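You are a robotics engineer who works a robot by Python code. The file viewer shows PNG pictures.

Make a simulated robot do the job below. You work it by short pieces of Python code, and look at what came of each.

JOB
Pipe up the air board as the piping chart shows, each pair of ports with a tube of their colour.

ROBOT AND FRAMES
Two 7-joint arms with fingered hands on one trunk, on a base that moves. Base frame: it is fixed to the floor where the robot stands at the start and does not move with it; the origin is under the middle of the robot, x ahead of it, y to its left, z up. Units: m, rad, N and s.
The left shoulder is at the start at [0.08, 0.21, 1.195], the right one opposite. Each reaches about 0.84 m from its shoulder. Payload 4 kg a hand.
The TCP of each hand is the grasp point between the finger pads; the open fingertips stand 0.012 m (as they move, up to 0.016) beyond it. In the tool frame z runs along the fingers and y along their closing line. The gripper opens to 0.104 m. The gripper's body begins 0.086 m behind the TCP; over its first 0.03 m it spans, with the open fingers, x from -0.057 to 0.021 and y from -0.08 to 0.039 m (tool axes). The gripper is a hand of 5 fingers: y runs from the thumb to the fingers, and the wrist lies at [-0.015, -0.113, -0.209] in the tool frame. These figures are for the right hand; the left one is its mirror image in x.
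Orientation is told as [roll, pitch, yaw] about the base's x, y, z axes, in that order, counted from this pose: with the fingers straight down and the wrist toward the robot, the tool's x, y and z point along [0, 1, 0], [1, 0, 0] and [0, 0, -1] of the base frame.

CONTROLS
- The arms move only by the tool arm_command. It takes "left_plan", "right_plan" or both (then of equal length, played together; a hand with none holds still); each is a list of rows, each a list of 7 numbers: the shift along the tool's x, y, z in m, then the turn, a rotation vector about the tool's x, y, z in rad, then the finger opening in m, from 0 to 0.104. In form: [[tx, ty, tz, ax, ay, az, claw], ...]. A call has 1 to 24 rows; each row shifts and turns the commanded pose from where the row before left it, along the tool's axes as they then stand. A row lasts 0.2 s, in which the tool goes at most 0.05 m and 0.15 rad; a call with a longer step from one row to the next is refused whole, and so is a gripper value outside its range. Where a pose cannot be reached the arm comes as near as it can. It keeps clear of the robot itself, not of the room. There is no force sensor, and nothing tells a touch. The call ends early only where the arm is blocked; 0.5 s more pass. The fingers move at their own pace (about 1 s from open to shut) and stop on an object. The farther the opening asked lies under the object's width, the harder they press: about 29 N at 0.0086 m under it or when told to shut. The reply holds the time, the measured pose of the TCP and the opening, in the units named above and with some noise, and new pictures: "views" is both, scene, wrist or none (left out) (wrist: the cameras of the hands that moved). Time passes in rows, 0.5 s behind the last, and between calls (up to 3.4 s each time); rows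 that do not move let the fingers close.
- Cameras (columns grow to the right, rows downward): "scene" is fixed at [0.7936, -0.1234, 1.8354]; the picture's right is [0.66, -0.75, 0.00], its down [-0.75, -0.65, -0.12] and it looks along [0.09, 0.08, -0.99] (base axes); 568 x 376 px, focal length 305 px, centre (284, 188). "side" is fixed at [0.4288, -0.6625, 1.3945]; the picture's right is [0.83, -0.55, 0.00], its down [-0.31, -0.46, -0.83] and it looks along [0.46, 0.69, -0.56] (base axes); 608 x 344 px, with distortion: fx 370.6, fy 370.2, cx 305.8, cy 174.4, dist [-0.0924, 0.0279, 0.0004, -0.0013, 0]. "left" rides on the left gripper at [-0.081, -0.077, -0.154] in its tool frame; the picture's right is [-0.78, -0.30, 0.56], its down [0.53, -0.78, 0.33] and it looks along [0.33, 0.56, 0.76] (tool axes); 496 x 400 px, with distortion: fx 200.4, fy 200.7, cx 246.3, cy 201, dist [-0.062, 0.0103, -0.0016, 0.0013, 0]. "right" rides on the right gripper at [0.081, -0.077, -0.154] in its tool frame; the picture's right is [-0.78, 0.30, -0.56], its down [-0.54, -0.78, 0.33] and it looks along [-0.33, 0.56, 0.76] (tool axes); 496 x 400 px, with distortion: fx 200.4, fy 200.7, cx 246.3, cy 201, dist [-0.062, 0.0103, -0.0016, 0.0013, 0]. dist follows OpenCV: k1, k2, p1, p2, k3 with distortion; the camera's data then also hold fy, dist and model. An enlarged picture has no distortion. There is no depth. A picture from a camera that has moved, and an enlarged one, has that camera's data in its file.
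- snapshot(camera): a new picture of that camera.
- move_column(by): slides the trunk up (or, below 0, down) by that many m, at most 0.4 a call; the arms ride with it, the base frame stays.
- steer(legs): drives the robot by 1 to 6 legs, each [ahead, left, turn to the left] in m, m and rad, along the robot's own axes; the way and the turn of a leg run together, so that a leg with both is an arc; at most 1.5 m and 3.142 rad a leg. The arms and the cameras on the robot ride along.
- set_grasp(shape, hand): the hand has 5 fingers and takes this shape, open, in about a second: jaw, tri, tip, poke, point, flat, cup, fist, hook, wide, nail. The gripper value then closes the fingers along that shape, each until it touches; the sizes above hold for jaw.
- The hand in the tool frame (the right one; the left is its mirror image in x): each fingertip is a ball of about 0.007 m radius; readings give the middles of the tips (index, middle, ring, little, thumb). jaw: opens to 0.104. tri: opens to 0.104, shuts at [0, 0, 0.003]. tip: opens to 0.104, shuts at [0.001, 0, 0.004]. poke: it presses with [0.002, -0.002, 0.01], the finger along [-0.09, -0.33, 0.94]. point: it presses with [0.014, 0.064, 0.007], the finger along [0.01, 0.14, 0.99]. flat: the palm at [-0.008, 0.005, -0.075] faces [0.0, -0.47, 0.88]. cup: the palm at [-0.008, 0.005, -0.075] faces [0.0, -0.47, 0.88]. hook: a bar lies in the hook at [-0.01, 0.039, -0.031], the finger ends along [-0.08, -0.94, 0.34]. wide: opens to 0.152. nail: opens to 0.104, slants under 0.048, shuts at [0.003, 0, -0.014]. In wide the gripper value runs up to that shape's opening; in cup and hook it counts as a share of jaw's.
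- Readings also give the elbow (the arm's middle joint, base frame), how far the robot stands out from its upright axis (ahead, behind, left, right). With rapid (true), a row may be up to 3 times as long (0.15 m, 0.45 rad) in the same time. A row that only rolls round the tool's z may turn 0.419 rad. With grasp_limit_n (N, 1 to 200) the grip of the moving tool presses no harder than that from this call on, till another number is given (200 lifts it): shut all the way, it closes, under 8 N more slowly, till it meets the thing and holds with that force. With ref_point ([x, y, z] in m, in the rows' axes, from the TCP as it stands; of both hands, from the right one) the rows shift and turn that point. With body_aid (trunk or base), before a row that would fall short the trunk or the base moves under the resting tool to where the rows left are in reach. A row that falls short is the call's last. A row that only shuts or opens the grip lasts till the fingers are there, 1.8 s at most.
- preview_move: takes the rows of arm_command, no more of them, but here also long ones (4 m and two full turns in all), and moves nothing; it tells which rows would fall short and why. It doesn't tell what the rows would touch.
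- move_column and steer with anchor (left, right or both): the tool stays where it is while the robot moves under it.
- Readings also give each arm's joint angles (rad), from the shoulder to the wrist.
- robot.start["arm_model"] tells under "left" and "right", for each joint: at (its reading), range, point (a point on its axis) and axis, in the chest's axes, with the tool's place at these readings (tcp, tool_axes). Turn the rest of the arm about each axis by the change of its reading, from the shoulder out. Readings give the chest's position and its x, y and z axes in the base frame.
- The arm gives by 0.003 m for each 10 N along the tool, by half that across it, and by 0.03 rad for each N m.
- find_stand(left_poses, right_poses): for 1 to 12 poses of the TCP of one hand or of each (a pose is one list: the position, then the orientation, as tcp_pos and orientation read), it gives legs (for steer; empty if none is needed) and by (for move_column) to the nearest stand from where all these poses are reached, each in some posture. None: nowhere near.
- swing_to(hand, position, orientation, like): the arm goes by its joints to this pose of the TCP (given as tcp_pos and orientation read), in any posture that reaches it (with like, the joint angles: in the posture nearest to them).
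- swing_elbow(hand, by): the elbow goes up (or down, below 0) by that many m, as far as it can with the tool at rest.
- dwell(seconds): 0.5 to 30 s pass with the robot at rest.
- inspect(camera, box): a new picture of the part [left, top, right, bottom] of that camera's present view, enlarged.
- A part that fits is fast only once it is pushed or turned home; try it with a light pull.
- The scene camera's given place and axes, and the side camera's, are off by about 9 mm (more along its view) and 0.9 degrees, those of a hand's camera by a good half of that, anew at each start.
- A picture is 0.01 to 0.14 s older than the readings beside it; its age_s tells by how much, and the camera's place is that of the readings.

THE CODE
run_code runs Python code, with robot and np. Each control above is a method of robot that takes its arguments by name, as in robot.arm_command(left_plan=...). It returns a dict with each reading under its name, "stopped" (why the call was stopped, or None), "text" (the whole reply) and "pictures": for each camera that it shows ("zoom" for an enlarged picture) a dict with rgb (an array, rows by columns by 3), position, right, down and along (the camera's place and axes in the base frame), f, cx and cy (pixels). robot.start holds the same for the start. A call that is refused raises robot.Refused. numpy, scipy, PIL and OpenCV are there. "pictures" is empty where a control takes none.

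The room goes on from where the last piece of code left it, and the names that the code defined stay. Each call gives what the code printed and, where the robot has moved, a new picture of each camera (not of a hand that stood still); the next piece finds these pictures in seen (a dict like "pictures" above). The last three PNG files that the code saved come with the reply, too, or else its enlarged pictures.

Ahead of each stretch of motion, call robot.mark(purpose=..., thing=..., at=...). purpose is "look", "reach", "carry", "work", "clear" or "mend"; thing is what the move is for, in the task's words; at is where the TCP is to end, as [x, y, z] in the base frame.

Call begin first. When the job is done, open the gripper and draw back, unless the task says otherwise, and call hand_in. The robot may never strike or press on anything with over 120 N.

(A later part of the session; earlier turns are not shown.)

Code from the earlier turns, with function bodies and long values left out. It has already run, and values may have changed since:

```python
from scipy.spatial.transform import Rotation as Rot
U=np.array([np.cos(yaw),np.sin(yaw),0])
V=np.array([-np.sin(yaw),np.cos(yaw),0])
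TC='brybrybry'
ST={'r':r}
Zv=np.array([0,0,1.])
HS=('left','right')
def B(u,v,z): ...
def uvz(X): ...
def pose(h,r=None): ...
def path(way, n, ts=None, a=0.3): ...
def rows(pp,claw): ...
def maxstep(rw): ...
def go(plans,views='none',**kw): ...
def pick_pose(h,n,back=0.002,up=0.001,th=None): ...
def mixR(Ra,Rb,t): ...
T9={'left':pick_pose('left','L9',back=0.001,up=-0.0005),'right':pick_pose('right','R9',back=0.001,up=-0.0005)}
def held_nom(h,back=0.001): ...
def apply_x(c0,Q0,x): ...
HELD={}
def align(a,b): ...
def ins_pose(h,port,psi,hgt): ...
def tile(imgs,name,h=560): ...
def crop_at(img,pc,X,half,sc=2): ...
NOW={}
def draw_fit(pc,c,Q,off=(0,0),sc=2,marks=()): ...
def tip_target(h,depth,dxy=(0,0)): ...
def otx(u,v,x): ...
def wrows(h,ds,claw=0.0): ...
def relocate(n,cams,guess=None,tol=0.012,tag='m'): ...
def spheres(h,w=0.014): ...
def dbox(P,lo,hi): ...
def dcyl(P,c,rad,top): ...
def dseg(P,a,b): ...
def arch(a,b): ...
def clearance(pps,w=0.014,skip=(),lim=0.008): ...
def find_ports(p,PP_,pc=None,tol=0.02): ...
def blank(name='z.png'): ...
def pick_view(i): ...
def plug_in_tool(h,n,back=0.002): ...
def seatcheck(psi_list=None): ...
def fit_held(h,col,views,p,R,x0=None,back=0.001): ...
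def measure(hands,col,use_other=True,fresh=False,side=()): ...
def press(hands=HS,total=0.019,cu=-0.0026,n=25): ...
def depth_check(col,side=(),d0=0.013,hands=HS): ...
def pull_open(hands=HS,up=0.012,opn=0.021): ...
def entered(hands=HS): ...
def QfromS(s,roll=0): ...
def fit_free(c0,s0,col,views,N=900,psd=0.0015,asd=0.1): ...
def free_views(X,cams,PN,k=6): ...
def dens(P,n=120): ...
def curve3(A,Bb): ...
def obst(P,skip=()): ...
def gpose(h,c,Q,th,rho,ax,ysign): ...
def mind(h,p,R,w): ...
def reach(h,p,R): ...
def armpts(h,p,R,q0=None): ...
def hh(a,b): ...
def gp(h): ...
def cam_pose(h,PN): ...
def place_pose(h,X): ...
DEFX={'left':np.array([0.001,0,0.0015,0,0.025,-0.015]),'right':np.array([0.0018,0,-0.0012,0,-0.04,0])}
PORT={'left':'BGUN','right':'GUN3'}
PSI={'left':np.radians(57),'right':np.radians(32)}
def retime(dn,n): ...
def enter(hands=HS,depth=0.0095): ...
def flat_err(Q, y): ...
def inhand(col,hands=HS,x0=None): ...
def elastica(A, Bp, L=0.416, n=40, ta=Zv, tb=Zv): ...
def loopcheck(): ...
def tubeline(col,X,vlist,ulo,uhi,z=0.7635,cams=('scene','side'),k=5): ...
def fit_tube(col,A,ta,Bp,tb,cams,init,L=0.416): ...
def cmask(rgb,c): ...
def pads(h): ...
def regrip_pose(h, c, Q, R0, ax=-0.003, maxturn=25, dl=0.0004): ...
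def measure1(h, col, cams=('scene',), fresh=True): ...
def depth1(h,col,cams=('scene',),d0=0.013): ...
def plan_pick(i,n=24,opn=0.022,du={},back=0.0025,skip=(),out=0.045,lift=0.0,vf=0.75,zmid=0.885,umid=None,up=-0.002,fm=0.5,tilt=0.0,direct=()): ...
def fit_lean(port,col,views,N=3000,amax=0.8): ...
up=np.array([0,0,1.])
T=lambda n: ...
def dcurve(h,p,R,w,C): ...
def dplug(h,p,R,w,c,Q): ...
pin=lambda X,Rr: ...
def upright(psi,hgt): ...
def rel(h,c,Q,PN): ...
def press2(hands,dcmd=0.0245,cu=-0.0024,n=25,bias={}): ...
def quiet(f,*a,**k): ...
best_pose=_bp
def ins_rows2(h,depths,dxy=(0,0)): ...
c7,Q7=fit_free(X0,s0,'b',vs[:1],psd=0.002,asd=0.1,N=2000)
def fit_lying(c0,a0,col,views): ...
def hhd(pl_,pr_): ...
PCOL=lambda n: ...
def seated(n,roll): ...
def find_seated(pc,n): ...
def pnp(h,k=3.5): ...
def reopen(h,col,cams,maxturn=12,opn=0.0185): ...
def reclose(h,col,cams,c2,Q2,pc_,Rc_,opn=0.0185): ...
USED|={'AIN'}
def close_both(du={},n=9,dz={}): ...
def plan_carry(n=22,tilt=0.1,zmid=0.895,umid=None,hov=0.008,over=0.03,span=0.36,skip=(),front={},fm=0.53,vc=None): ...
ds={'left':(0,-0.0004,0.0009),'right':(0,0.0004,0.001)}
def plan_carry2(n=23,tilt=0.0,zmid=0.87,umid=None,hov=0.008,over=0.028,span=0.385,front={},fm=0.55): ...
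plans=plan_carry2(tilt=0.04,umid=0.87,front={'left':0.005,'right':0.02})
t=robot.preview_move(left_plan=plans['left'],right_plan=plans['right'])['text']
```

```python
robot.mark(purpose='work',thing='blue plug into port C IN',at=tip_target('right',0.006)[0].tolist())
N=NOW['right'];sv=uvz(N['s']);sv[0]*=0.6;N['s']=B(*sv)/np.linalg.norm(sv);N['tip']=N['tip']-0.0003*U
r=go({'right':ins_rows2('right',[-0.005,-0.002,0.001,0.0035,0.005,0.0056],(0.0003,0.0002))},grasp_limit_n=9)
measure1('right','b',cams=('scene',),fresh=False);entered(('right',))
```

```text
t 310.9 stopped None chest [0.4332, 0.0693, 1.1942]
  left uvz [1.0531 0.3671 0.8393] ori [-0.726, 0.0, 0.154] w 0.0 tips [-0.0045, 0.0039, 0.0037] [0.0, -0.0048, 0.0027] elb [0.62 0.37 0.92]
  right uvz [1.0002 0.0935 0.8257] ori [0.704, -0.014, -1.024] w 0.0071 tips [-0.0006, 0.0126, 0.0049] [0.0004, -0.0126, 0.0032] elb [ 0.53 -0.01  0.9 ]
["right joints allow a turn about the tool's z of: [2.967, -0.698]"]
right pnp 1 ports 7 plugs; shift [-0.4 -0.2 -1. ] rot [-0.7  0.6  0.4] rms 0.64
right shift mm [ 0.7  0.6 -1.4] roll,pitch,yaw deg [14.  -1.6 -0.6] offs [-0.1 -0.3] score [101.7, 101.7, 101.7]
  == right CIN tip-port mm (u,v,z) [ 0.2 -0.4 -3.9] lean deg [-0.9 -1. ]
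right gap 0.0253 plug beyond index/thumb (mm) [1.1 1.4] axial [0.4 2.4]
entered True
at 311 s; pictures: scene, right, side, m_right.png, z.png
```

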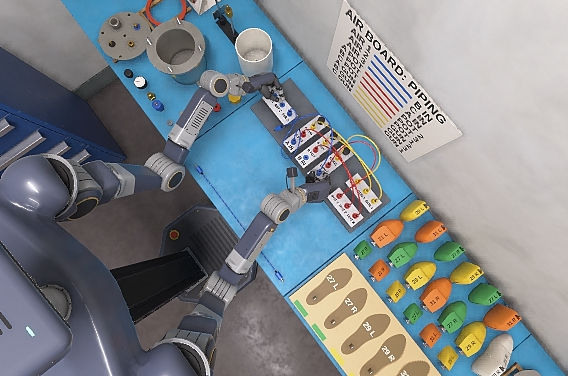

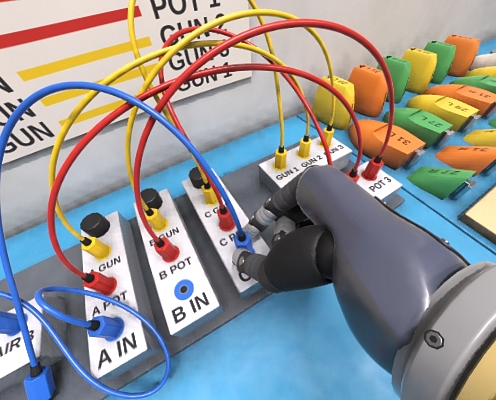

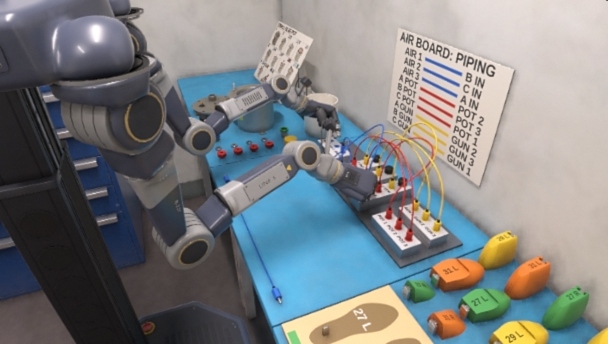

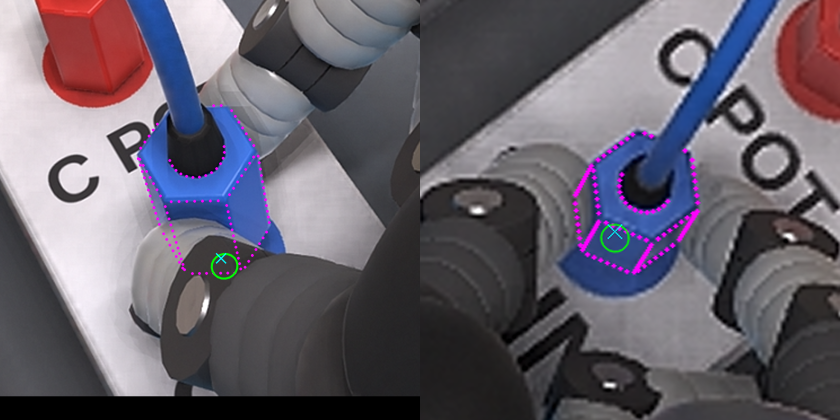

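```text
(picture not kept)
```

```python
robot.mark(purpose='work',thing='press blue plug home in port C IN',at=(pose('right')[0]-0.01*Zv).tolist())
r=press2(('right',),dcmd=0.0245,bias={'right':(0.0003,0.0)})
depth1('right','b',cams=('left','scene'))
```

```text
t 312.3 stopped None chest [0.4317, 0.0695, 1.1948]
  left uvz [1.0529 0.3679 0.8406] ori [-0.726, 0.0, 0.154] w 0.0 tips [-0.0045, 0.0039, 0.0037] [0.0, -0.0048, 0.0027] elb [0.61 0.37 0.92]
  right uvz [0.999  0.093  0.8125] ori [0.739, -0.017, -1.025] w 0.007 tips [0.0016, 0.0122, 0.0038] [0.0023, -0.01, 0.0019] elb [ 0.53 -0.01  0.9 ]
["right joints allow a turn about the tool's z of: [3.142, -0.524]"]
left pnp 1 ports 7 plugs; shift [0.7 0.3 0.2] rot [-0.3 -0.5  0.9] rms 0.72
right pnp 1 ports 7 plugs; shift [-0.8 -0.7 -0.9] rot [0.2 0.1 0.2] rms 0.63
  ## CIN off mm [ 0.3 -0.4] depth 14.4 lean [0.3 1.7] roll 6 offs [ 0.3 -0.   0.3 -0.1] score [94, 93] alt depth 14.3
at 312 s; pictures: scene, right, side, d_right.png, z.png
```

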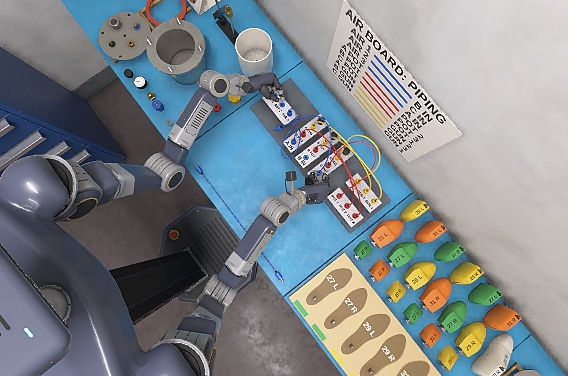

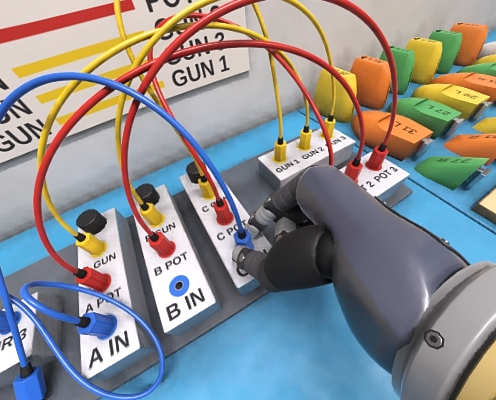

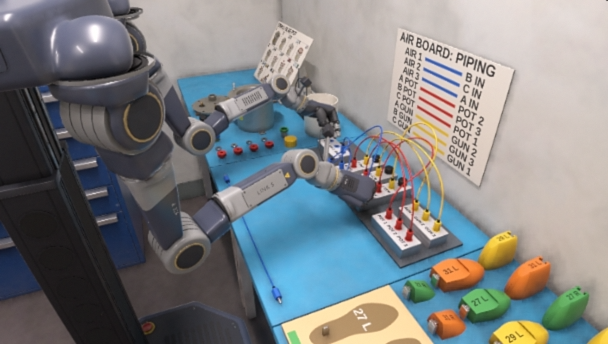

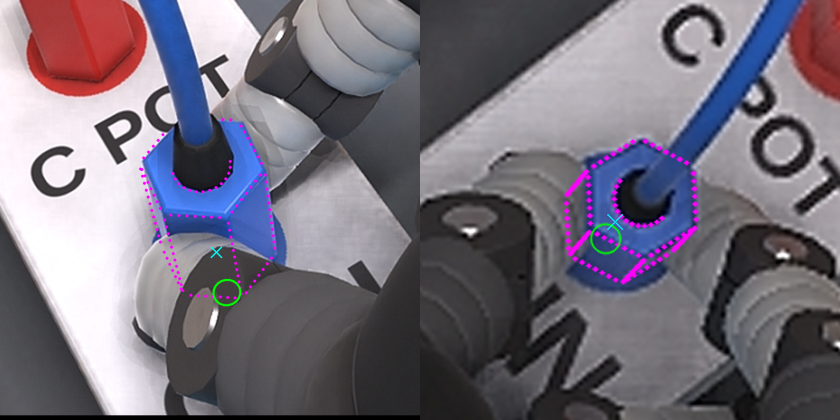

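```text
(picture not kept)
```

```python
robot.mark(purpose='work',thing='light pull on blue plug in port C IN, then let go',at=(pose('right')[0]+0.004*Zv).tolist())
r=pull_open(('right',),up=0.012)
depth1('right','b',cams=('scene',));USED|={'CIN'}
PN={k:pnp(k) for k in HS};X0=B(0.995,0.32,0.795)
vs=free_views(X0,['left','right','scene','side'],PN,k=4);print([v['cam'] for v in vs])
tile([np.asarray(v['rgb']).astype(np.uint8) for v in vs[:2]],'a.png',480);tile([np.asarray(v['rgb']).astype(np.uint8) for v in vs[2:]],'b.png',480)
```

```text
t 314.6 stopped None chest [0.4325, 0.0692, 1.1939]
  left uvz [1.0534 0.368  0.8403] ori [-0.726, 0.0, 0.154] w 0.0 tips [-0.0045, 0.0039, 0.0037] [0.0, -0.0048, 0.0027] elb [0.61 0.37 0.92]
  right uvz [1.0001 0.0947 0.8171] ori [0.727, -0.009, -1.022] w 0.0246 tips [0.0012, 0.0177, 0.0038] [0.0008, -0.0189, 0.0025] elb [ 0.53 -0.01  0.9 ]
["right joints allow a turn about the tool's z of: [3.142, -0.524]"]
right pnp 1 ports 7 plugs; shift [-1.5 -0.6  0.6] rot [ 0.2 -0.1 -0.3] rms 0.64
  ## CIN off mm [ 0.4 -0.2] depth 14.0 lean [0.5 0.9] roll 8 offs [ 0.2 -0.2 -0.1 -0.1] score [118, 118] alt depth 13.9
left pnp 1 ports 7 plugs; shift [-1.1 -0.3 -0.3] rot [ 0.1 -0.3  0.2] rms 0.6
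['left', 'scene', 'side']
at 315 s; pictures: scene, right, side, z.png, a.png, b.png
```

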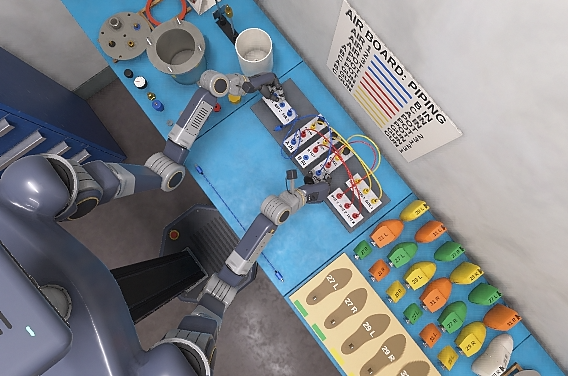

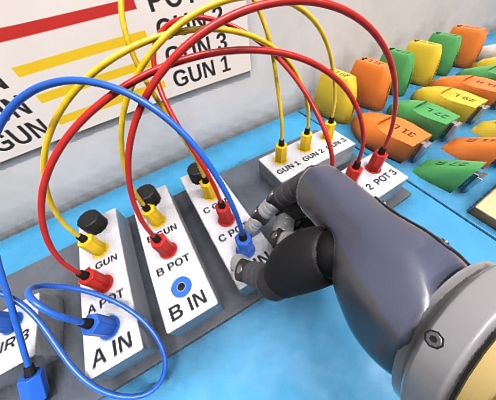

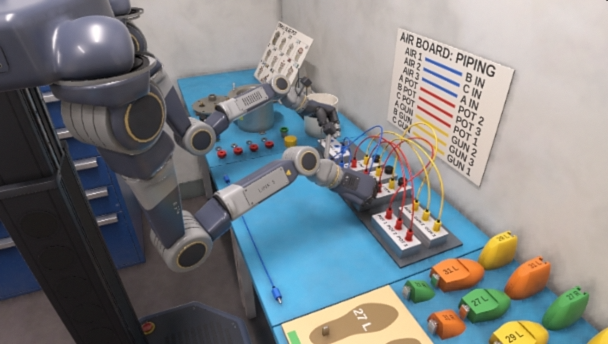

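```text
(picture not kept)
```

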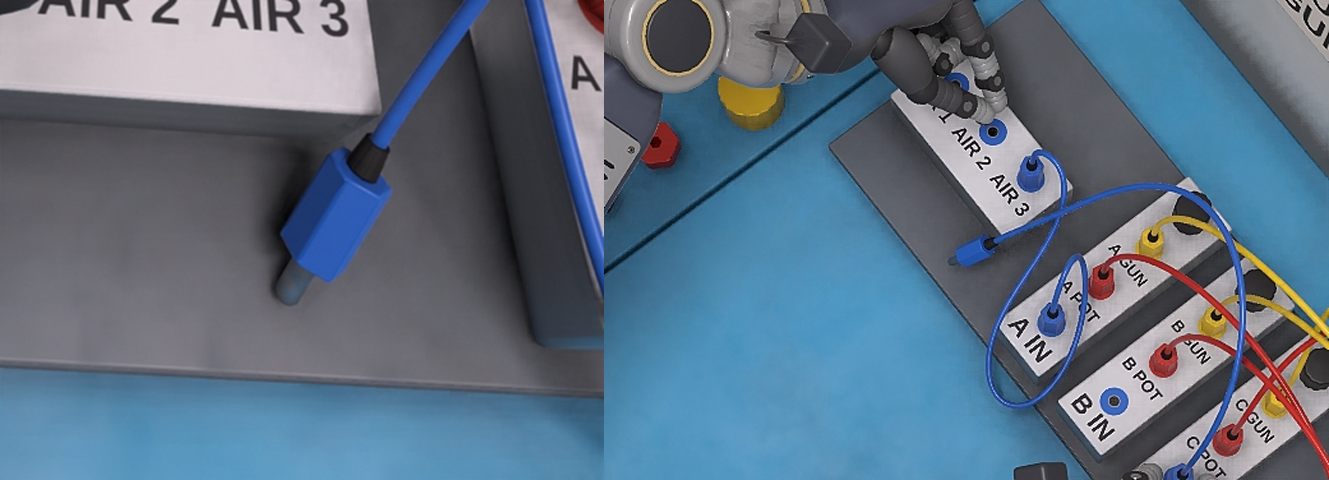

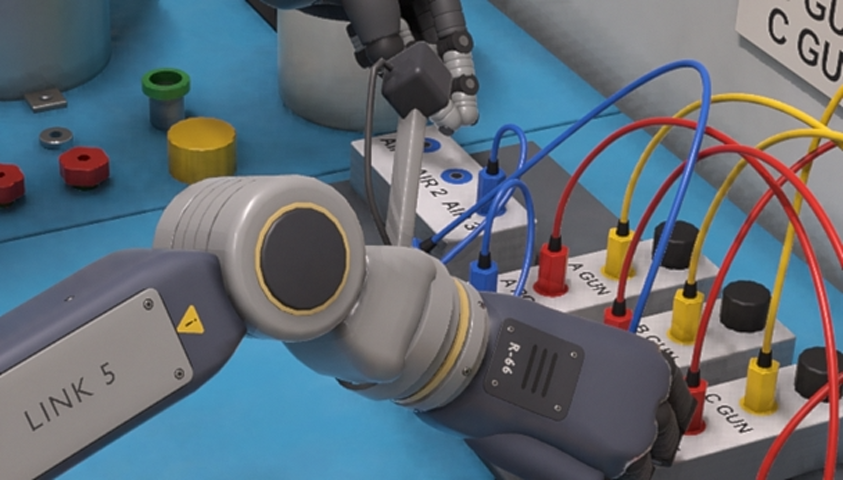

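```python
def px(v,x,y,H=480): s=v['rgb'].shape[0]/H;return x*s,y*s
def tri2(a,pa,b,pb):
    A=np.zeros((3,3));bb=np.zeros(3)
    for v,p_ in((a,pa),(b,pb)):
        d=np.array(v['along'])+(p_[0]-v['cx'])/v['f']*np.array(v['right'])+(p_[1]-v['cy'])/v['f']*np.array(v['down']);d/=np.linalg.norm(d);M=np.eye(3)-np.outer(d,d);A+=M;bb+=M@v['position']
    return np.linalg.solve(A,bb)
tipX=tri2(vs[0],px(vs[0],287,298),vs[1],px(vs[1],950-604,263));bootX=tri2(vs[0],px(vs[0],378,140),vs[1],px(vs[1],998-604,238));s0=tipX-bootX;print(uvz(tipX),uvz(bootX),np.linalg.norm(s0));s0/=np.linalg.norm(s0)
v2=free_views(tipX-0.026*s0,['left','scene'],PN);c6,Q6=fit_free(tipX-0.0255*s0,s0,'b',v2,psd=0.0015,asd=0.08,N=1500);print('lean',np.degrees(np.arccos(-Q6[2,0])))
tile([crop_at(draw_fit(v,c6,Q6,sc=3),v,c6,0.035,3) for v in v2],'a.png',460);blank('b.png');blank()
```

```text
[0.9789 0.3151 0.7707] [1.0087 0.3003 0.8022] 0.04582459687525914
centre [0.995  0.3068 0.7872] stem dir [-0.6248  0.3394 -0.7031] tip [0.9788 0.3156 0.769 ] roll -4 score [129, 129] offs [ 0.   0.2  0.1 -0.1]
lean 45.32179902518032
at 315 s; pictures: a.png, b.png, z.png
```

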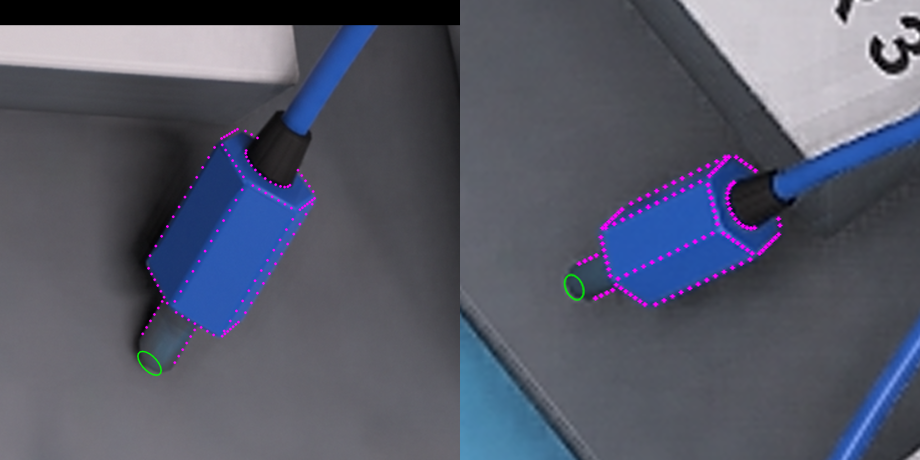

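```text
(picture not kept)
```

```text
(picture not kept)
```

```python
h='left';s6=uvz(Q6[:,0]);CB2=fit_tube('b',uvz(c6)-0.02*s6,-s6,T('CIN'),up,['left','right','scene','side'],[(1.05,0.275,0.855),(1.10,0.23,0.91),(1.09,0.15,0.93),(1.03,0.10,0.90)]);print(CB2[::5].round(3))
_ob2=obst
def obst(P,skip=()):
    o=_ob2(P,skip);o['plate']=dbox(P,(0.958,-0.135,0.7),(1.16,0.45,0.768));return o
pc_,Rc_=cam_pose(h,PN)
for th in(40,46):
  for rho in(-45,-34,-20,0,15,26,38):
        p,R=gpose(h,c6,Q6,np.radians(th),np.radians(rho),-0.003,-1);y=R[:,1];a=np.degrees(np.arctan2(y@Q6[:,2],y@Q6[:,1]));e=(a%60)-30
        R2=align(Q6[:,0],-Zv)@R
        print(th,rho,'off flats',round(e),'y',uvz(y).round(2),'turn',round(np.degrees(Rot.from_matrix(Rc_.T@R).magnitude())),'psi',round(np.degrees(np.arctan2(*uvz(R2[:,1])[1::-1]))),mind(h,p,R,0.022),dcurve(h,p,R,0.022,CB2),reach(h,p,R))
blank('b.png');blank()
```

```text
[[1.008 0.3   0.801]
 [1.031 0.285 0.828]
 [1.052 0.271 0.855]
 [1.073 0.256 0.89 ]
 [1.086 0.231 0.924]
 [1.081 0.188 0.946]
 [1.064 0.145 0.95 ]
 [1.044 0.116 0.934]
 [1.023 0.101 0.904]
 [1.007 0.096 0.866]]
40 -45 off flats -9 y [-0.1   0.86  0.5 ] turn 97 psi 106 ((-0.0052, 'AIN', 'tb'), (-0.0226, 'tube3', 'cam')) (-0.0191, 'wrist') (0.0206, 0.02)
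40 -34 off flats 2 y [0.05 0.92 0.4 ] turn 87 psi 95 ((0.0001, 'AIN', 'tmcp'), (-0.0093, 'tube6', 'tm')) (0.0102, 'wrist') (0.0006, 0.07)
40 -20 off flats 16 y [0.24 0.94 0.24] turn 76 psi 81 ((0.0089, 'plate', 'tt'), (-0.02, 'tube4', 'cam')) (0.0037, 'cam') (0.0002, 0.26)
40 0 off flats -24 y [ 0.48  0.88 -0.  ] turn 62 psi 61 ((0.0021, 'blkAIR', 'idip'), (0.0044, 'tube4', 'cam')) (0.0085, 'cam') (0.0001, 0.37)
40 15 off flats -9 y [ 0.62  0.76 -0.18] turn 54 psi 46 ((-0.0025, 'blkAIR', 'idip'), (0.0105, 'tube6', 'imcp')) (0.0138, 'tt') (0.0001, 0.43)
40 26 off flats 2 y [ 0.7   0.64 -0.31] turn 49 psi 35 ((-0.0053, 'blkAIR', 'idip'), (0.0058, 'tube6', 'imcp')) (0.0138, 'tt') (0.0001, 0.45)
40 38 off flats 14 y [ 0.76  0.49 -0.44] turn 47 psi 23 ((-0.0078, 'blkAIR', 'idip'), (0.001, 'tube6', 'imcp')) (0.0138, 'tt') (0.0001, 0.46)
46 -45 off flats -9 y [-0.1   0.86  0.5 ] turn 93 psi 106 ((-0.004, 'AIN', 'tb'), (-0.0085, 'tube6', 'tb')) (-0.001, 'wrist') (0.0107, 0.02)
46 -34 off flats 2 y [0.05 0.92 0.4 ] turn 84 psi 95 ((0.0026, 'blkA', 'tm'), (-0.0085, 'tube4', 'cam')) (0.0115, 'cam') (0.0003, 0.23)
46 -20 off flats 16 y [0.24 0.94 0.24] turn 73 psi 81 ((0.0089, 'plate', 'tt'), (-0.0086, 'tube4', 'cam')) (0.0093, 'cam') (0.0002, 0.3)
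46 0 off flats -24 y [ 0.48  0.88 -0.  ] turn 58 psi 61 ((0.0033, 'blkAIR', 'idip'), (0.0144, 'tube6', 'tip')) (0.0139, 'tt') (0.0001, 0.43)
46 15 off flats -9 y [ 0.62  0.76 -0.18] turn 49 psi 46 ((-0.0015, 'blkAIR', 'idip'), (0.0186, 'tube6', 'imcp')) (0.0139, 'tt') (0.0001, 0.48)
46 26 off flats 2 y [ 0.7   0.64 -0.31] turn 44 psi 35 ((-0.0044, 'blkAIR', 'idip'), (0.014, 'tube6', 'imcp')) (0.0139, 'tt') (0.0001, 0.5)
46 38 off flats 14 y [ 0.76  0.49 -0.44] turn 42 psi 23 ((-0.0076, 'blkAIR', 'im'), (0.008, 'tube6', 'ipp')) (0.0139, 'tt') (0.0001, 0.49)
at 315 s; pictures: b.png, z.png
```

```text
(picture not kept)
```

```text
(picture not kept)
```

```python
import inspect as _i
from PIL import Image
ims=[robot.snapshot(camera=k)['pictures'][k]['rgb'] for k in ('scene','side','left','right')]
tile([Image.fromarray(a) for a in ims[:2]],'a.png',560) if False else None
z=robot.inspect(camera='side',box=[180,60,460,220])['pictures']['zoom']['rgb'];Image.fromarray(z).save('a.png')
Image.fromarray(ims[0]).resize((1136,752)).save('b.png');Image.fromarray(ims[2]).resize((992,800)).save('c.png')
```

```text
at 315 s; pictures: a.png, b.png, c.png
```

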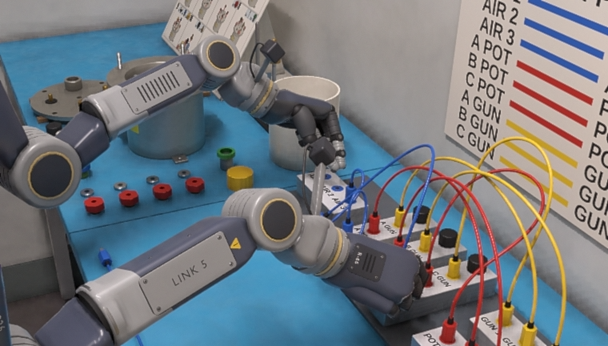

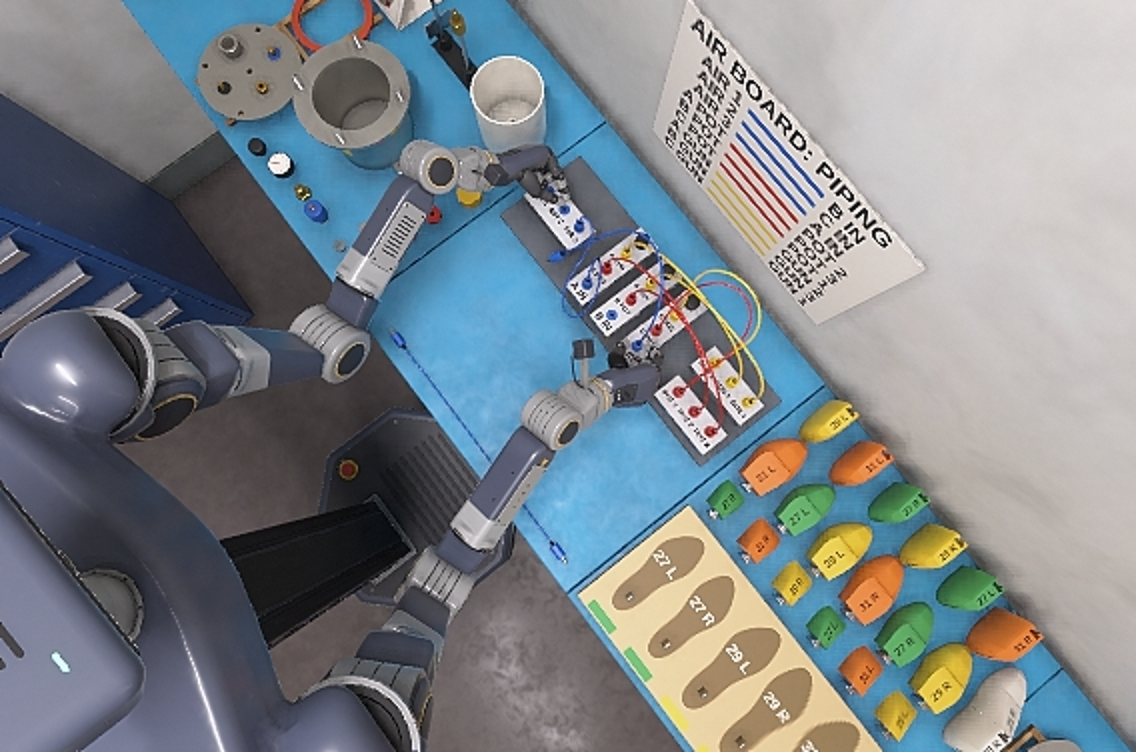

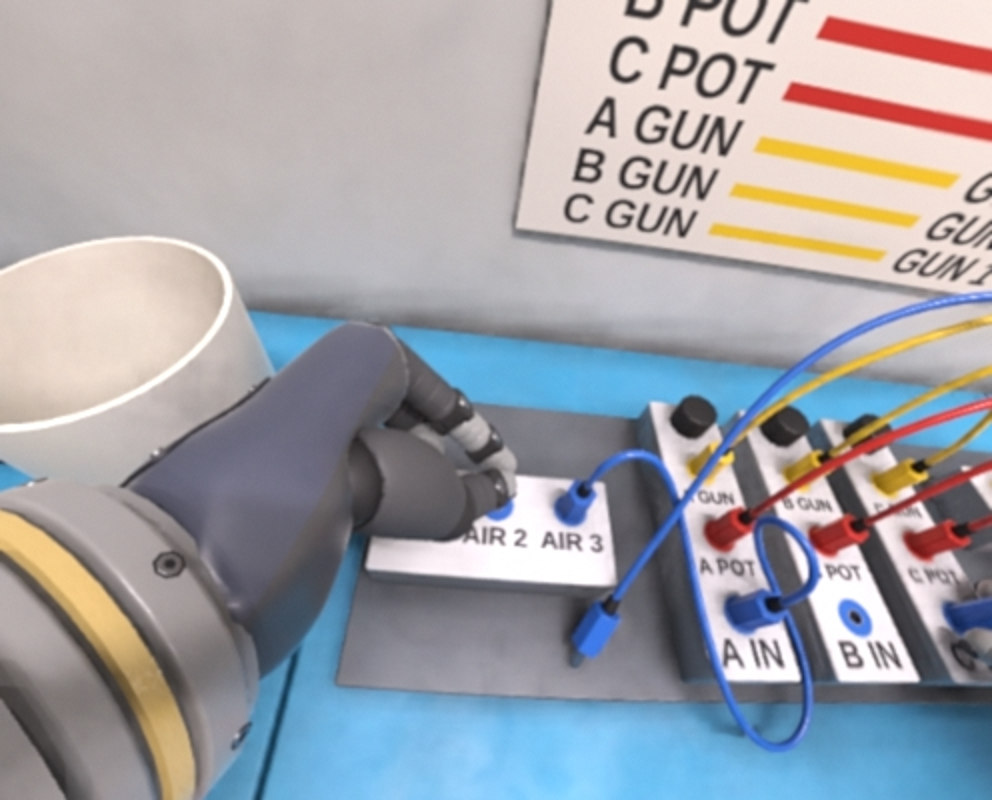

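```python
PN={k:pnp(k) for k in HS};vs=free_views(c6,['left','right','side','scene'],PN);print([v['cam'] for v in vs])
c7,Q7=fit_free(c6,Q6[:,0],'blue',[v for v in vs if v['cam'] in('left','scene','right')])
tile([crop_at(draw_fit(v,c7,Q7,sc=3),v,c7,0.035,3) for v in vs],'a.png',420);blank('b.png');blank()
print(uvz(c6),uvz(Q6[:,0]),uvz(Q6[:,1]),uvz(Q7[:,1]))
def offl(R,Q): y=R[:,1];return round(np.degrees(np.arctan2(y@Q[:,2],y@Q[:,1]))%60-30,1)
for th in (40,46,52,58):
  for rho in (-30,-20,-10,0,8,15,22):
    p,R=gpose('left',c6,Q6,np.radians(th),np.radians(rho),-0.002,-1)
    print(th,rho,offl(R,Q6),mind('left',p,R,0.020),dcurve('left',p,R,0.02,CB2),reach('left',p,R),np.round(uvz(R[:,2]),2))
```

```text
['left', 'right', 'side', 'scene']
Traceback (most recent call last):
  File "code195", line 2, in <module>
    c7,Q7=fit_free(c6,Q6[:,0],'blue',[v for v in vs if v['cam'] in('left','scene','right')])
          ~~~~~~~~^^^^^^^^^^^^^^^^^^^^^^^^^^^^^^^^^^^^^^^^^^^^^^^^^^^^^^^^^^^^^^^^^^^^^^^^^^
  File "code58", line 5, in fit_free
    O=[prep(v,col,c0) for v in views];n=len(O);Q0=QfromS(s0)
       ~~~~^^^^^^^^^^
  File "code27", line 46, in prep
    w=cv2.dilate(cmask(pc['rgb'],col),np.ones((int(0.0012*s)|1,)*2,np.uint8)).astype(float);o['w']=gaussian_filter(w,1)
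      ~~~~~~~~~~^^^^^^^^^^^^^^^^^^^^^^^^^^^^^^^^^^^^^^^^^^^^^^^^^^^^^^^^^^^^^
cv2.error: OpenCV(4.12.0) /io/opencv/modules/imgproc/src/morph.dispatch.cpp:1037: error: (-215:Assertion failed) !src.empty() in function 'dilate'
at 315 s; pictures: 3114_zoom.png, 3116_zoom.png, 3118_zoom.png
```

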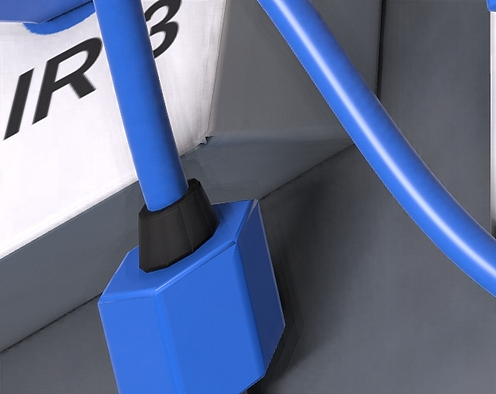

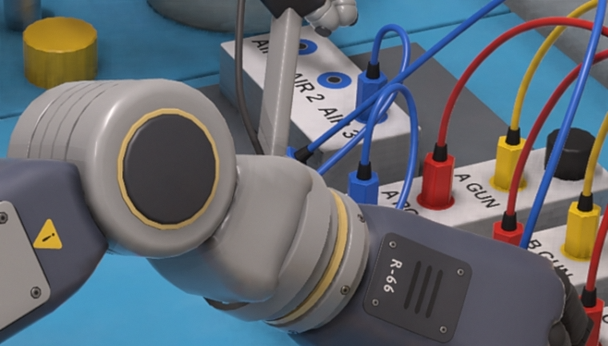

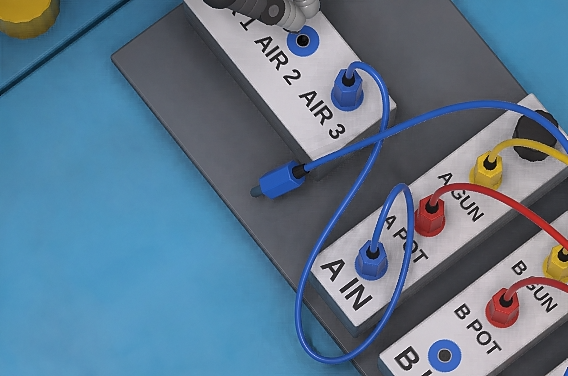

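```python
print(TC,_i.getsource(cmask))
BL=TC[0]
c7,Q7=fit_free(c6,Q6[:,0],BL,[v for v in vs if v['cam'] in('left','scene','right')])
tile([crop_at(draw_fit(v,c7,Q7,sc=3),v,c7,0.035,3) for v in vs],'a.png',420);blank('b.png');blank()
print(uvz(c6),uvz(Q6[:,0]),uvz(Q6[:,1]),uvz(Q7[:,1]))
def offl(R,Q): y=R[:,1];return round(np.degrees(np.arctan2(y@Q[:,2],y@Q[:,1]))%60-30,1)
for th in (40,46,52,58):
  for rho in (-30,-20,-10,0,8,15,22):
    p,R=gpose('left',c6,Q6,np.radians(th),np.radians(rho),-0.002,-1)
    print(th,rho,offl(R,Q6),mind('left',p,R,0.020),dcurve('left',p,R,0.02,CB2),reach('left',p,R),np.round(uvz(R[:,2]),2))
```

```text
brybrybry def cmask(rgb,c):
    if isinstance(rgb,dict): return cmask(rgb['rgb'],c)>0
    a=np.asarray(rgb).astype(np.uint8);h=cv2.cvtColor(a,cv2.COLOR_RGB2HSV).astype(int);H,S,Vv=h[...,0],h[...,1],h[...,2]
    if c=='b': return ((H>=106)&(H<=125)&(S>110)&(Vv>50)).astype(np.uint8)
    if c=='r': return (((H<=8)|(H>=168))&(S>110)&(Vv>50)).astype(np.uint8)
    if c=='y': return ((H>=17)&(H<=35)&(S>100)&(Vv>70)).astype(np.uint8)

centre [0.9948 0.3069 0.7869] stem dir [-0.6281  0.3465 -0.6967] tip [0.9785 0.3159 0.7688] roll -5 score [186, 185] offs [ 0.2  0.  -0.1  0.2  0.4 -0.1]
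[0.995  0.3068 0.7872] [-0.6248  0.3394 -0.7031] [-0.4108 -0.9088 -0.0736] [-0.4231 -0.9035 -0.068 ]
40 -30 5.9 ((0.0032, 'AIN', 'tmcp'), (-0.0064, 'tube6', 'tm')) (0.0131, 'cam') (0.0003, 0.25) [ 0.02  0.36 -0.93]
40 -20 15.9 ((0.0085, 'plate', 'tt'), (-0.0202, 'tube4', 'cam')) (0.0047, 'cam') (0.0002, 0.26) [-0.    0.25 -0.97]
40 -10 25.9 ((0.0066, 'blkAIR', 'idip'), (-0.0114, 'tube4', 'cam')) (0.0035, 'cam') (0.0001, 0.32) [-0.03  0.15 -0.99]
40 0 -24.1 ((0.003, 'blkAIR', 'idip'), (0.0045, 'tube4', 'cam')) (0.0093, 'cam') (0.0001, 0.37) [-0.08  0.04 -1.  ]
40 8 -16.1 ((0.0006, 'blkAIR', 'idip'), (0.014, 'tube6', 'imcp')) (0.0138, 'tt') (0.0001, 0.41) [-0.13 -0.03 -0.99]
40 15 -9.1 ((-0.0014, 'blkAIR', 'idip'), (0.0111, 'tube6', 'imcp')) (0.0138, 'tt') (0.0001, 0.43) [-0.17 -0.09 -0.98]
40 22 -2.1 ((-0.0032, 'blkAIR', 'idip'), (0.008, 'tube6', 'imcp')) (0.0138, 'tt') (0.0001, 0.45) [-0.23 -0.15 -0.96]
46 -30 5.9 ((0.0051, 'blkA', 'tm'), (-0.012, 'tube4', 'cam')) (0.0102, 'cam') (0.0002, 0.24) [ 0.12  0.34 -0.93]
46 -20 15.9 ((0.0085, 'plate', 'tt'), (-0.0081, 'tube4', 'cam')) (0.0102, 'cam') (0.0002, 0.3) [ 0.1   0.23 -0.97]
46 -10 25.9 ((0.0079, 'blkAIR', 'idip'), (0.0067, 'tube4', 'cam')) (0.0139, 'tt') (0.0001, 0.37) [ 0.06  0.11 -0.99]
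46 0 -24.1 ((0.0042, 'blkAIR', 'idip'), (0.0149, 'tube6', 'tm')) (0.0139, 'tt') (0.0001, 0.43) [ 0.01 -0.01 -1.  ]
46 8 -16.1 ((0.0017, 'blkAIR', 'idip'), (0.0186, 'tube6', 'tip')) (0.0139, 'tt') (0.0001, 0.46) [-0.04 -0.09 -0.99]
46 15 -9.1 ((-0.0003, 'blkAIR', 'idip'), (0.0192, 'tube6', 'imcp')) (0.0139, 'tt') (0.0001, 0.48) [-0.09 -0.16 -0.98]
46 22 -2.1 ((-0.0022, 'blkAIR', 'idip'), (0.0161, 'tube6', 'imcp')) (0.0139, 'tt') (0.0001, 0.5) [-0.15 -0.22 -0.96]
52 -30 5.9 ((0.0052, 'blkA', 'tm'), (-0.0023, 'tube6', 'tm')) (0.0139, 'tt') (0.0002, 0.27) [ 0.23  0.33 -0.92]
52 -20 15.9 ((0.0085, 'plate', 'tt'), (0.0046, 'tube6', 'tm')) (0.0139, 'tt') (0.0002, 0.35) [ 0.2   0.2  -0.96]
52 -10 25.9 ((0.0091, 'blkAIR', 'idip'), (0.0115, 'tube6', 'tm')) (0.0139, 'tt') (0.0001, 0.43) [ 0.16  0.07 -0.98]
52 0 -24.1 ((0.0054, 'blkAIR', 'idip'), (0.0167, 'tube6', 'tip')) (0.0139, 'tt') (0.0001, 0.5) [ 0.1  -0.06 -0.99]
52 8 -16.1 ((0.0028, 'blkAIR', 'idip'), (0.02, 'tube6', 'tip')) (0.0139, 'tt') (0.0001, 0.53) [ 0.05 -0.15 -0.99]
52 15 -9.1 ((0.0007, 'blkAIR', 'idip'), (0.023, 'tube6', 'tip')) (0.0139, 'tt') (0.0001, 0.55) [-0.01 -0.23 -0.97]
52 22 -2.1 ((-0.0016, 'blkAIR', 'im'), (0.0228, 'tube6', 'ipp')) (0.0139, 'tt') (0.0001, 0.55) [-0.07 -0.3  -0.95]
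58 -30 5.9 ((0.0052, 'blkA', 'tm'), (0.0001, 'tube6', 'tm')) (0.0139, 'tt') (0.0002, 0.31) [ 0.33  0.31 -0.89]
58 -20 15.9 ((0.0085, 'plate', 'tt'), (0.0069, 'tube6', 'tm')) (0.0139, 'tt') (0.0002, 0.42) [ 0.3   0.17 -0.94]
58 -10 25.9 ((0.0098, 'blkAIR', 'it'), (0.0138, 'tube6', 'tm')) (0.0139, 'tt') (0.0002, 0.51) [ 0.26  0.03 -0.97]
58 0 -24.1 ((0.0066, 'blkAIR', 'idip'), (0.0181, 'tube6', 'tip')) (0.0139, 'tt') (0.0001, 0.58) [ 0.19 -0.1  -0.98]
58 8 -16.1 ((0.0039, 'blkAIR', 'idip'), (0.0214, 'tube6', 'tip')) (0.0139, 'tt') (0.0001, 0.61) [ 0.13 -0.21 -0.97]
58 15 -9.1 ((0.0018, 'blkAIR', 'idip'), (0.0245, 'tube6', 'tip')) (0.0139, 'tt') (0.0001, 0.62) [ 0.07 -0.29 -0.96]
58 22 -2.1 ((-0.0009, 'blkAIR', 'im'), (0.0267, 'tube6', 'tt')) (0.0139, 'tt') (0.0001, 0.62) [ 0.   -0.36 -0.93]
at 315 s; pictures: a.png, b.png, z.png
```

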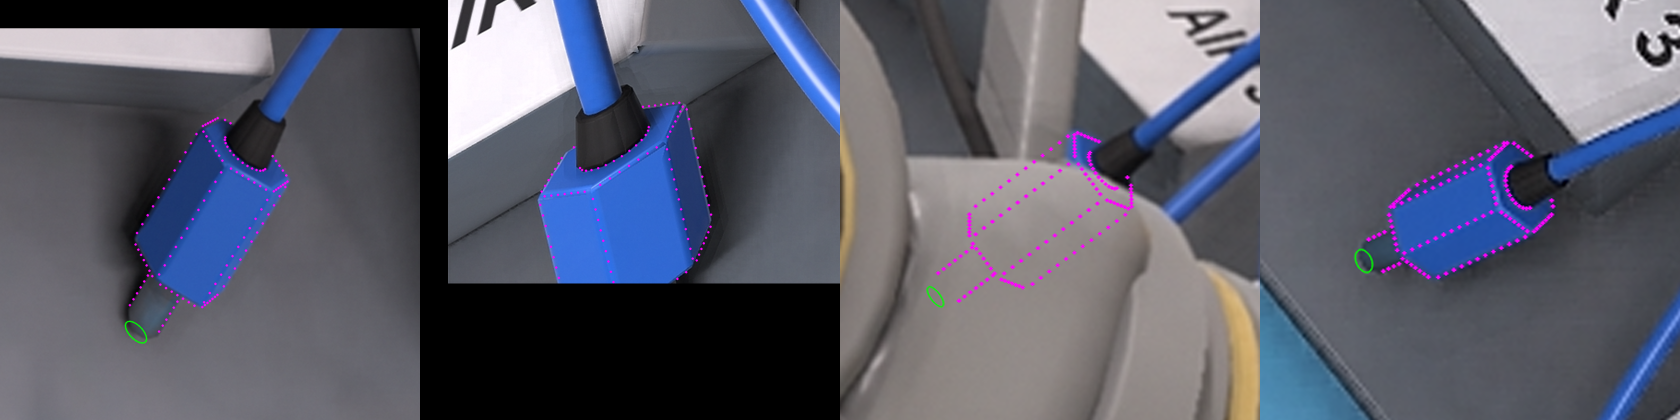

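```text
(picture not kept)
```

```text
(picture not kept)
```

```python
c6=0.5*(c6+c7);Q6=Q7
THG=np.radians(46);RHO=np.radians(11)
pg,Rg=gpose('left',c6,Q6,THG,RHO,-0.002,-1);print('off flats',offl(Rg,Q6),mind('left',pg,Rg,0.021),uvz(pg))
pl0,Rl0=best_pose('left');pr0,Rr0=best_pose('right')
pk,Rk=pick_pose('right','R1',back=0.0025,up=-0.002)
n=17
pre=pg-0.014*Rg[:,2]
wayR=B(0.86,-0.03,0.88)
pps={'right':path([(pr0,Rr0),(pr0-0.045*Rr0[:,2],Rr0),(wayR,mixR(Rr0,Rk,0.62))],120,ts=[0,0.3,1],a=0.2),
     'left':path([(pl0,Rl0),(pl0+B(-0.015,0,0.008),mixR(Rl0,Rg,0.15)),(pg-0.055*Rg[:,2]+B(-0.004,0.008,0),mixR(Rl0,Rg,0.85)),(pre,Rg)],120,ts=[0,0.25,0.75,1],a=0.2)}
pps=retime(pps,n)
plans={'left':rows(pps['left'],0.021),'right':rows(pps['right'],0.022)}
print([np.round(maxstep(p),3) for p in plans.values()])
clearance(pps,0.021,skip=('CIN',))
for k,(a,b) in enumerate(zip(pps['left'],pps['right'])): print(k,uvz(a[0]),hhd(a,b),dplug('left',*a,0.021,c6,Q6),dcurve('left',*a,0.021,CB2),dcurve('right',*b,0.022,CB2))
for d in (0.014,0.01,0.006,0.003,0): print(d,mind('left',pg-d*Rg[:,2],Rg,0.021),dplug('left',pg-d*Rg[:,2],Rg,0.021,c6,Q6))
print(robot.preview_move(left_plan=plans['left'],right_plan=plans['right'])['text'][:600])
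```

```text
off flats -13.6 ((0.0005, 'blkAIR', 'idip'), (0.0196, 'tube6', 'tip')) [0.9966 0.3068 0.7918]
[array([0.012, 0.104]), array([0.018, 0.143])]
 clear right {'blkC': (0.006, 'tt', 0)}
 clear left {'blkAIR': (0.0049, 'it', 17)}
 hand-hand 0.106 14
0 [1.053  0.3678 0.8403] (0.214, 'cam', 'cam') (0.0641, 'tt') (0.0629, 'tt') (0.0146, 'tt')
1 [1.052  0.3678 0.8412] (0.214, 'cam', 'cam') (0.0644, 'tt') (0.0629, 'tt') (0.0129, 'tt')
2 [1.0495 0.3678 0.8432] (0.214, 'cam', 'cam') (0.065, 'tt') (0.063, 'tt') (0.0103, 'tt')
3 [1.0458 0.3678 0.8458] (0.213, 'cam', 'cam') (0.0653, 'tt') (0.0632, 'tt') (0.0108, 'tt')
4 [1.0416 0.3678 0.8478] (0.213, 'cam', 'cam') (0.0652, 'tt') (0.0632, 'tt') (0.0157, 'tt')
5 [1.0369 0.3677 0.8483] (0.212, 'cam', 'cam') (0.0644, 'tt') (0.0627, 'tt') (0.0224, 'it')
6 [1.0309 0.365  0.8483] (0.208, 'cam', 'cam') (0.0607, 'tt') (0.0599, 'tt') (0.0302, 'it')
7 [1.0237 0.3595 0.8481] (0.198, 'cam', 'cam') (0.0545, 'tt') (0.0552, 'tt') (0.0399, 'it')
8 [1.0161 0.352  0.8479] (0.185, 'cam', 'cam') (0.0468, 'tt') (0.0498, 'tt') (0.0512, 'it')
9 [1.0088 0.3434 0.8477] (0.172, 'cam', 'cam') (0.0395, 'tt') (0.0451, 'tt') (0.0637, 'it')
10 [1.0026 0.3349 0.8473] (0.155, 'wrist', 'cam') (0.0403, 'tt') (0.0419, 'tt') (0.0774, 'it')
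11 [0.9983 0.3272 0.8469] (0.132, 'wrist', 'cam') (0.0405, 'tt') (0.0398, 'tt') (0.0923, 'it')
12 [0.9966 0.3215 0.8463] (0.117, 'wrist', 'cam') (0.0394, 'tt') (0.0381, 'tt') (0.1083, 'it')
13 [0.9966 0.3173 0.842 ] (0.109, 'wrist', 'cam') (0.0341, 'it') (0.0338, 'tt') (0.125, 'it')
14 [0.9967 0.3139 0.8322] (0.106, 'wrist', 'cam') (0.0252, 'it') (0.0261, 'it') (0.1413, 'it')
15 [0.997  0.3111 0.8201] (0.108, 'wrist', 'cam') (0.0137, 'tt') (0.0177, 'tt') (0.1536, 'ipip')
16 [0.9974 0.3092 0.81  ] (0.113, 'wrist', 'cam') (0.0059, 'tt') (0.0123, 'tt') (0.1622, 'ipip')
17 [0.9976 0.3084 0.8057] (0.116, 'wrist', 'cam') (0.0046, 'tt') (0.0111, 'tt') (0.166, 'ipip')
0.014 ((0.0049, 'blkAIR', 'it'), (0.0233, 'tube6', 'ipp')) (0.0046, 'tt')
0.01 ((0.0029, 'blkAIR', 'idip'), (0.0218, 'tube6', 'tip')) (0.0034, 'it')
0.006 ((0.0009, 'blkAIR', 'idip'), (0.0206, 'tube6', 'tip')) (0.0026, 'it')
0.003 ((0.0003, 'blkAIR', 'idip'), (0.02, 'tube6', 'tip')) (0.0028, 'tt')
0 ((0.0005, 'blkAIR', 'idip'), (0.0196, 'tube6', 'tip')) (0.0023, 'tt')
every row is in reach
left fingertips at the last pose, as now bent (base frame): [[1.043, 0.11, 0.8], [1.035, 0.122, 0.863], [1.024, 0.133, 0.87], [1.014, 0.141, 0.874], [1.034, 0.107, 0.803]]
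right fingertips at the last pose, as now bent (base frame): [[0.854, -0.203, 0.879], [0.83, -0.185, 0.928], [0.818, -0.194, 0.939], [0.811, -0.2, 0.949], [0.822, -0.185, 0.874]]
at 315 s; pictures: scene, side
```

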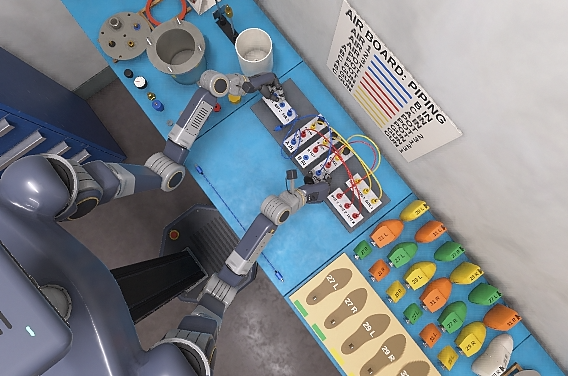

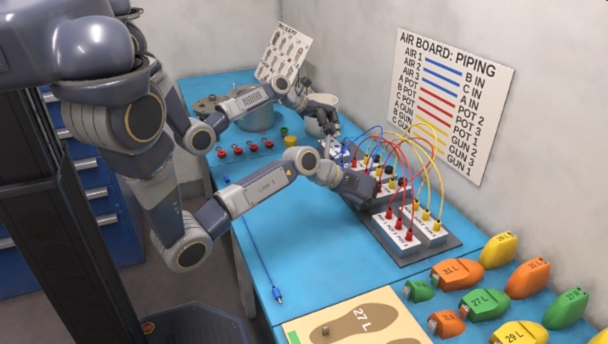

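```python
robot.mark(purpose='mend',thing='the loose blue plug for AIR 2',at=pg.tolist())
go(plans,grasp_limit_n=8)
PN={k:pnp(k) for k in HS};vs=free_views(c6,['left','right','side','scene'],PN);print([v['cam'] for v in vs])
c7,Q7=fit_free(c6,Q6[:,0],'b',vs)
pc_,Rc_=rel('left',c7,Q7,PN)
tile([crop_at(draw_fit(v,c7,Q7,sc=3),v,c7,0.04,3) for v in vs],'a.png',420);blank('b.png');blank()
```

```text
t 319.2 stopped None chest [0.4327, 0.0689, 1.1946]
  left uvz [0.9967 0.3071 0.8052] ori [-0.017, 0.133, 0.74] w 0.0216 tips [-0.0005, 0.0168, 0.0026] [-0.0005, -0.0179, 0.0034] elb [0.65 0.32 0.94]
  right uvz [ 0.8595 -0.0298  0.8803] ori [-0.28, -0.165, -0.501] w 0.0207 tips [-0.0004, 0.019, 0.0042] [-0.0001, -0.0198, 0.0035] elb [ 0.5  -0.04  0.9 ]
["left joints allow a turn about the tool's z of: [2.618, -1.047]", "right joints allow a turn about the tool's z of: [2.967, -1.571]"]
left pnp 3 ports 5 plugs; shift [-1.7  1.1 -0.2] rot [-0.2 -0.1 -0.8] rms 0.55
right pnp 1 ports 7 plugs; shift [-0.7 -2.   0.6] rot [-1.4 -0.1 -0.5] rms 0.71
['left', 'side', 'scene']
centre [0.9949 0.3074 0.7861] stem dir [-0.616   0.3737 -0.6935] tip [0.9789 0.3172 0.7681] roll -8 score [69, 69] offs [-0.1 -0.   0.   0.2  0.  -0. ]
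plug-pinch axial,y,third [11.6  1.9 10.4] s.y 0.026 theta 46.9 off flats -10.7
at 319 s; pictures: scene, right, left, side, a.png, b.png, z.png
```

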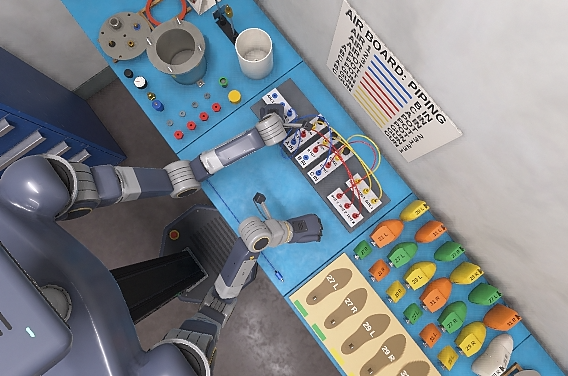

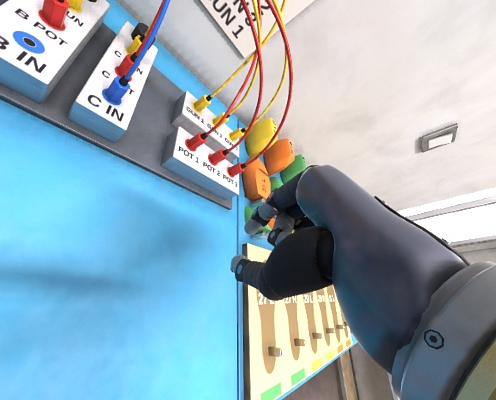

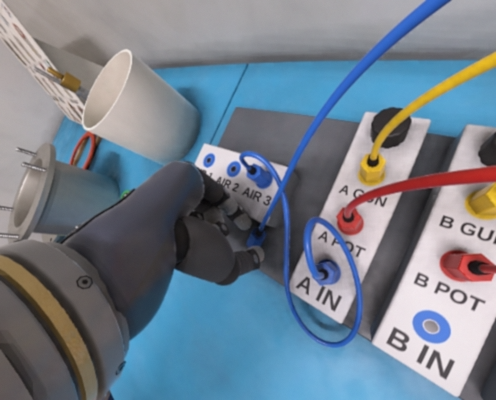

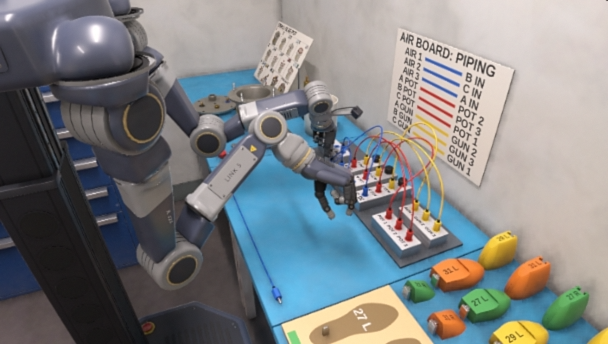

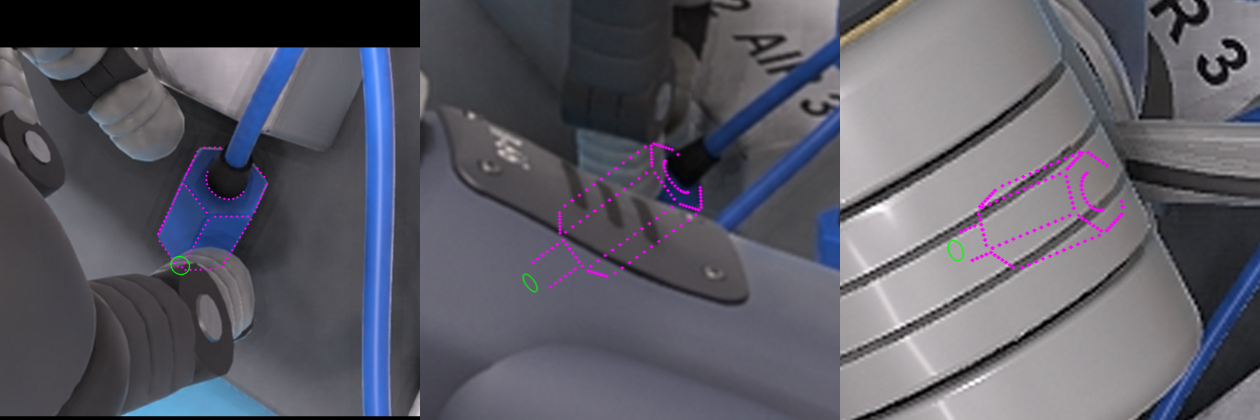

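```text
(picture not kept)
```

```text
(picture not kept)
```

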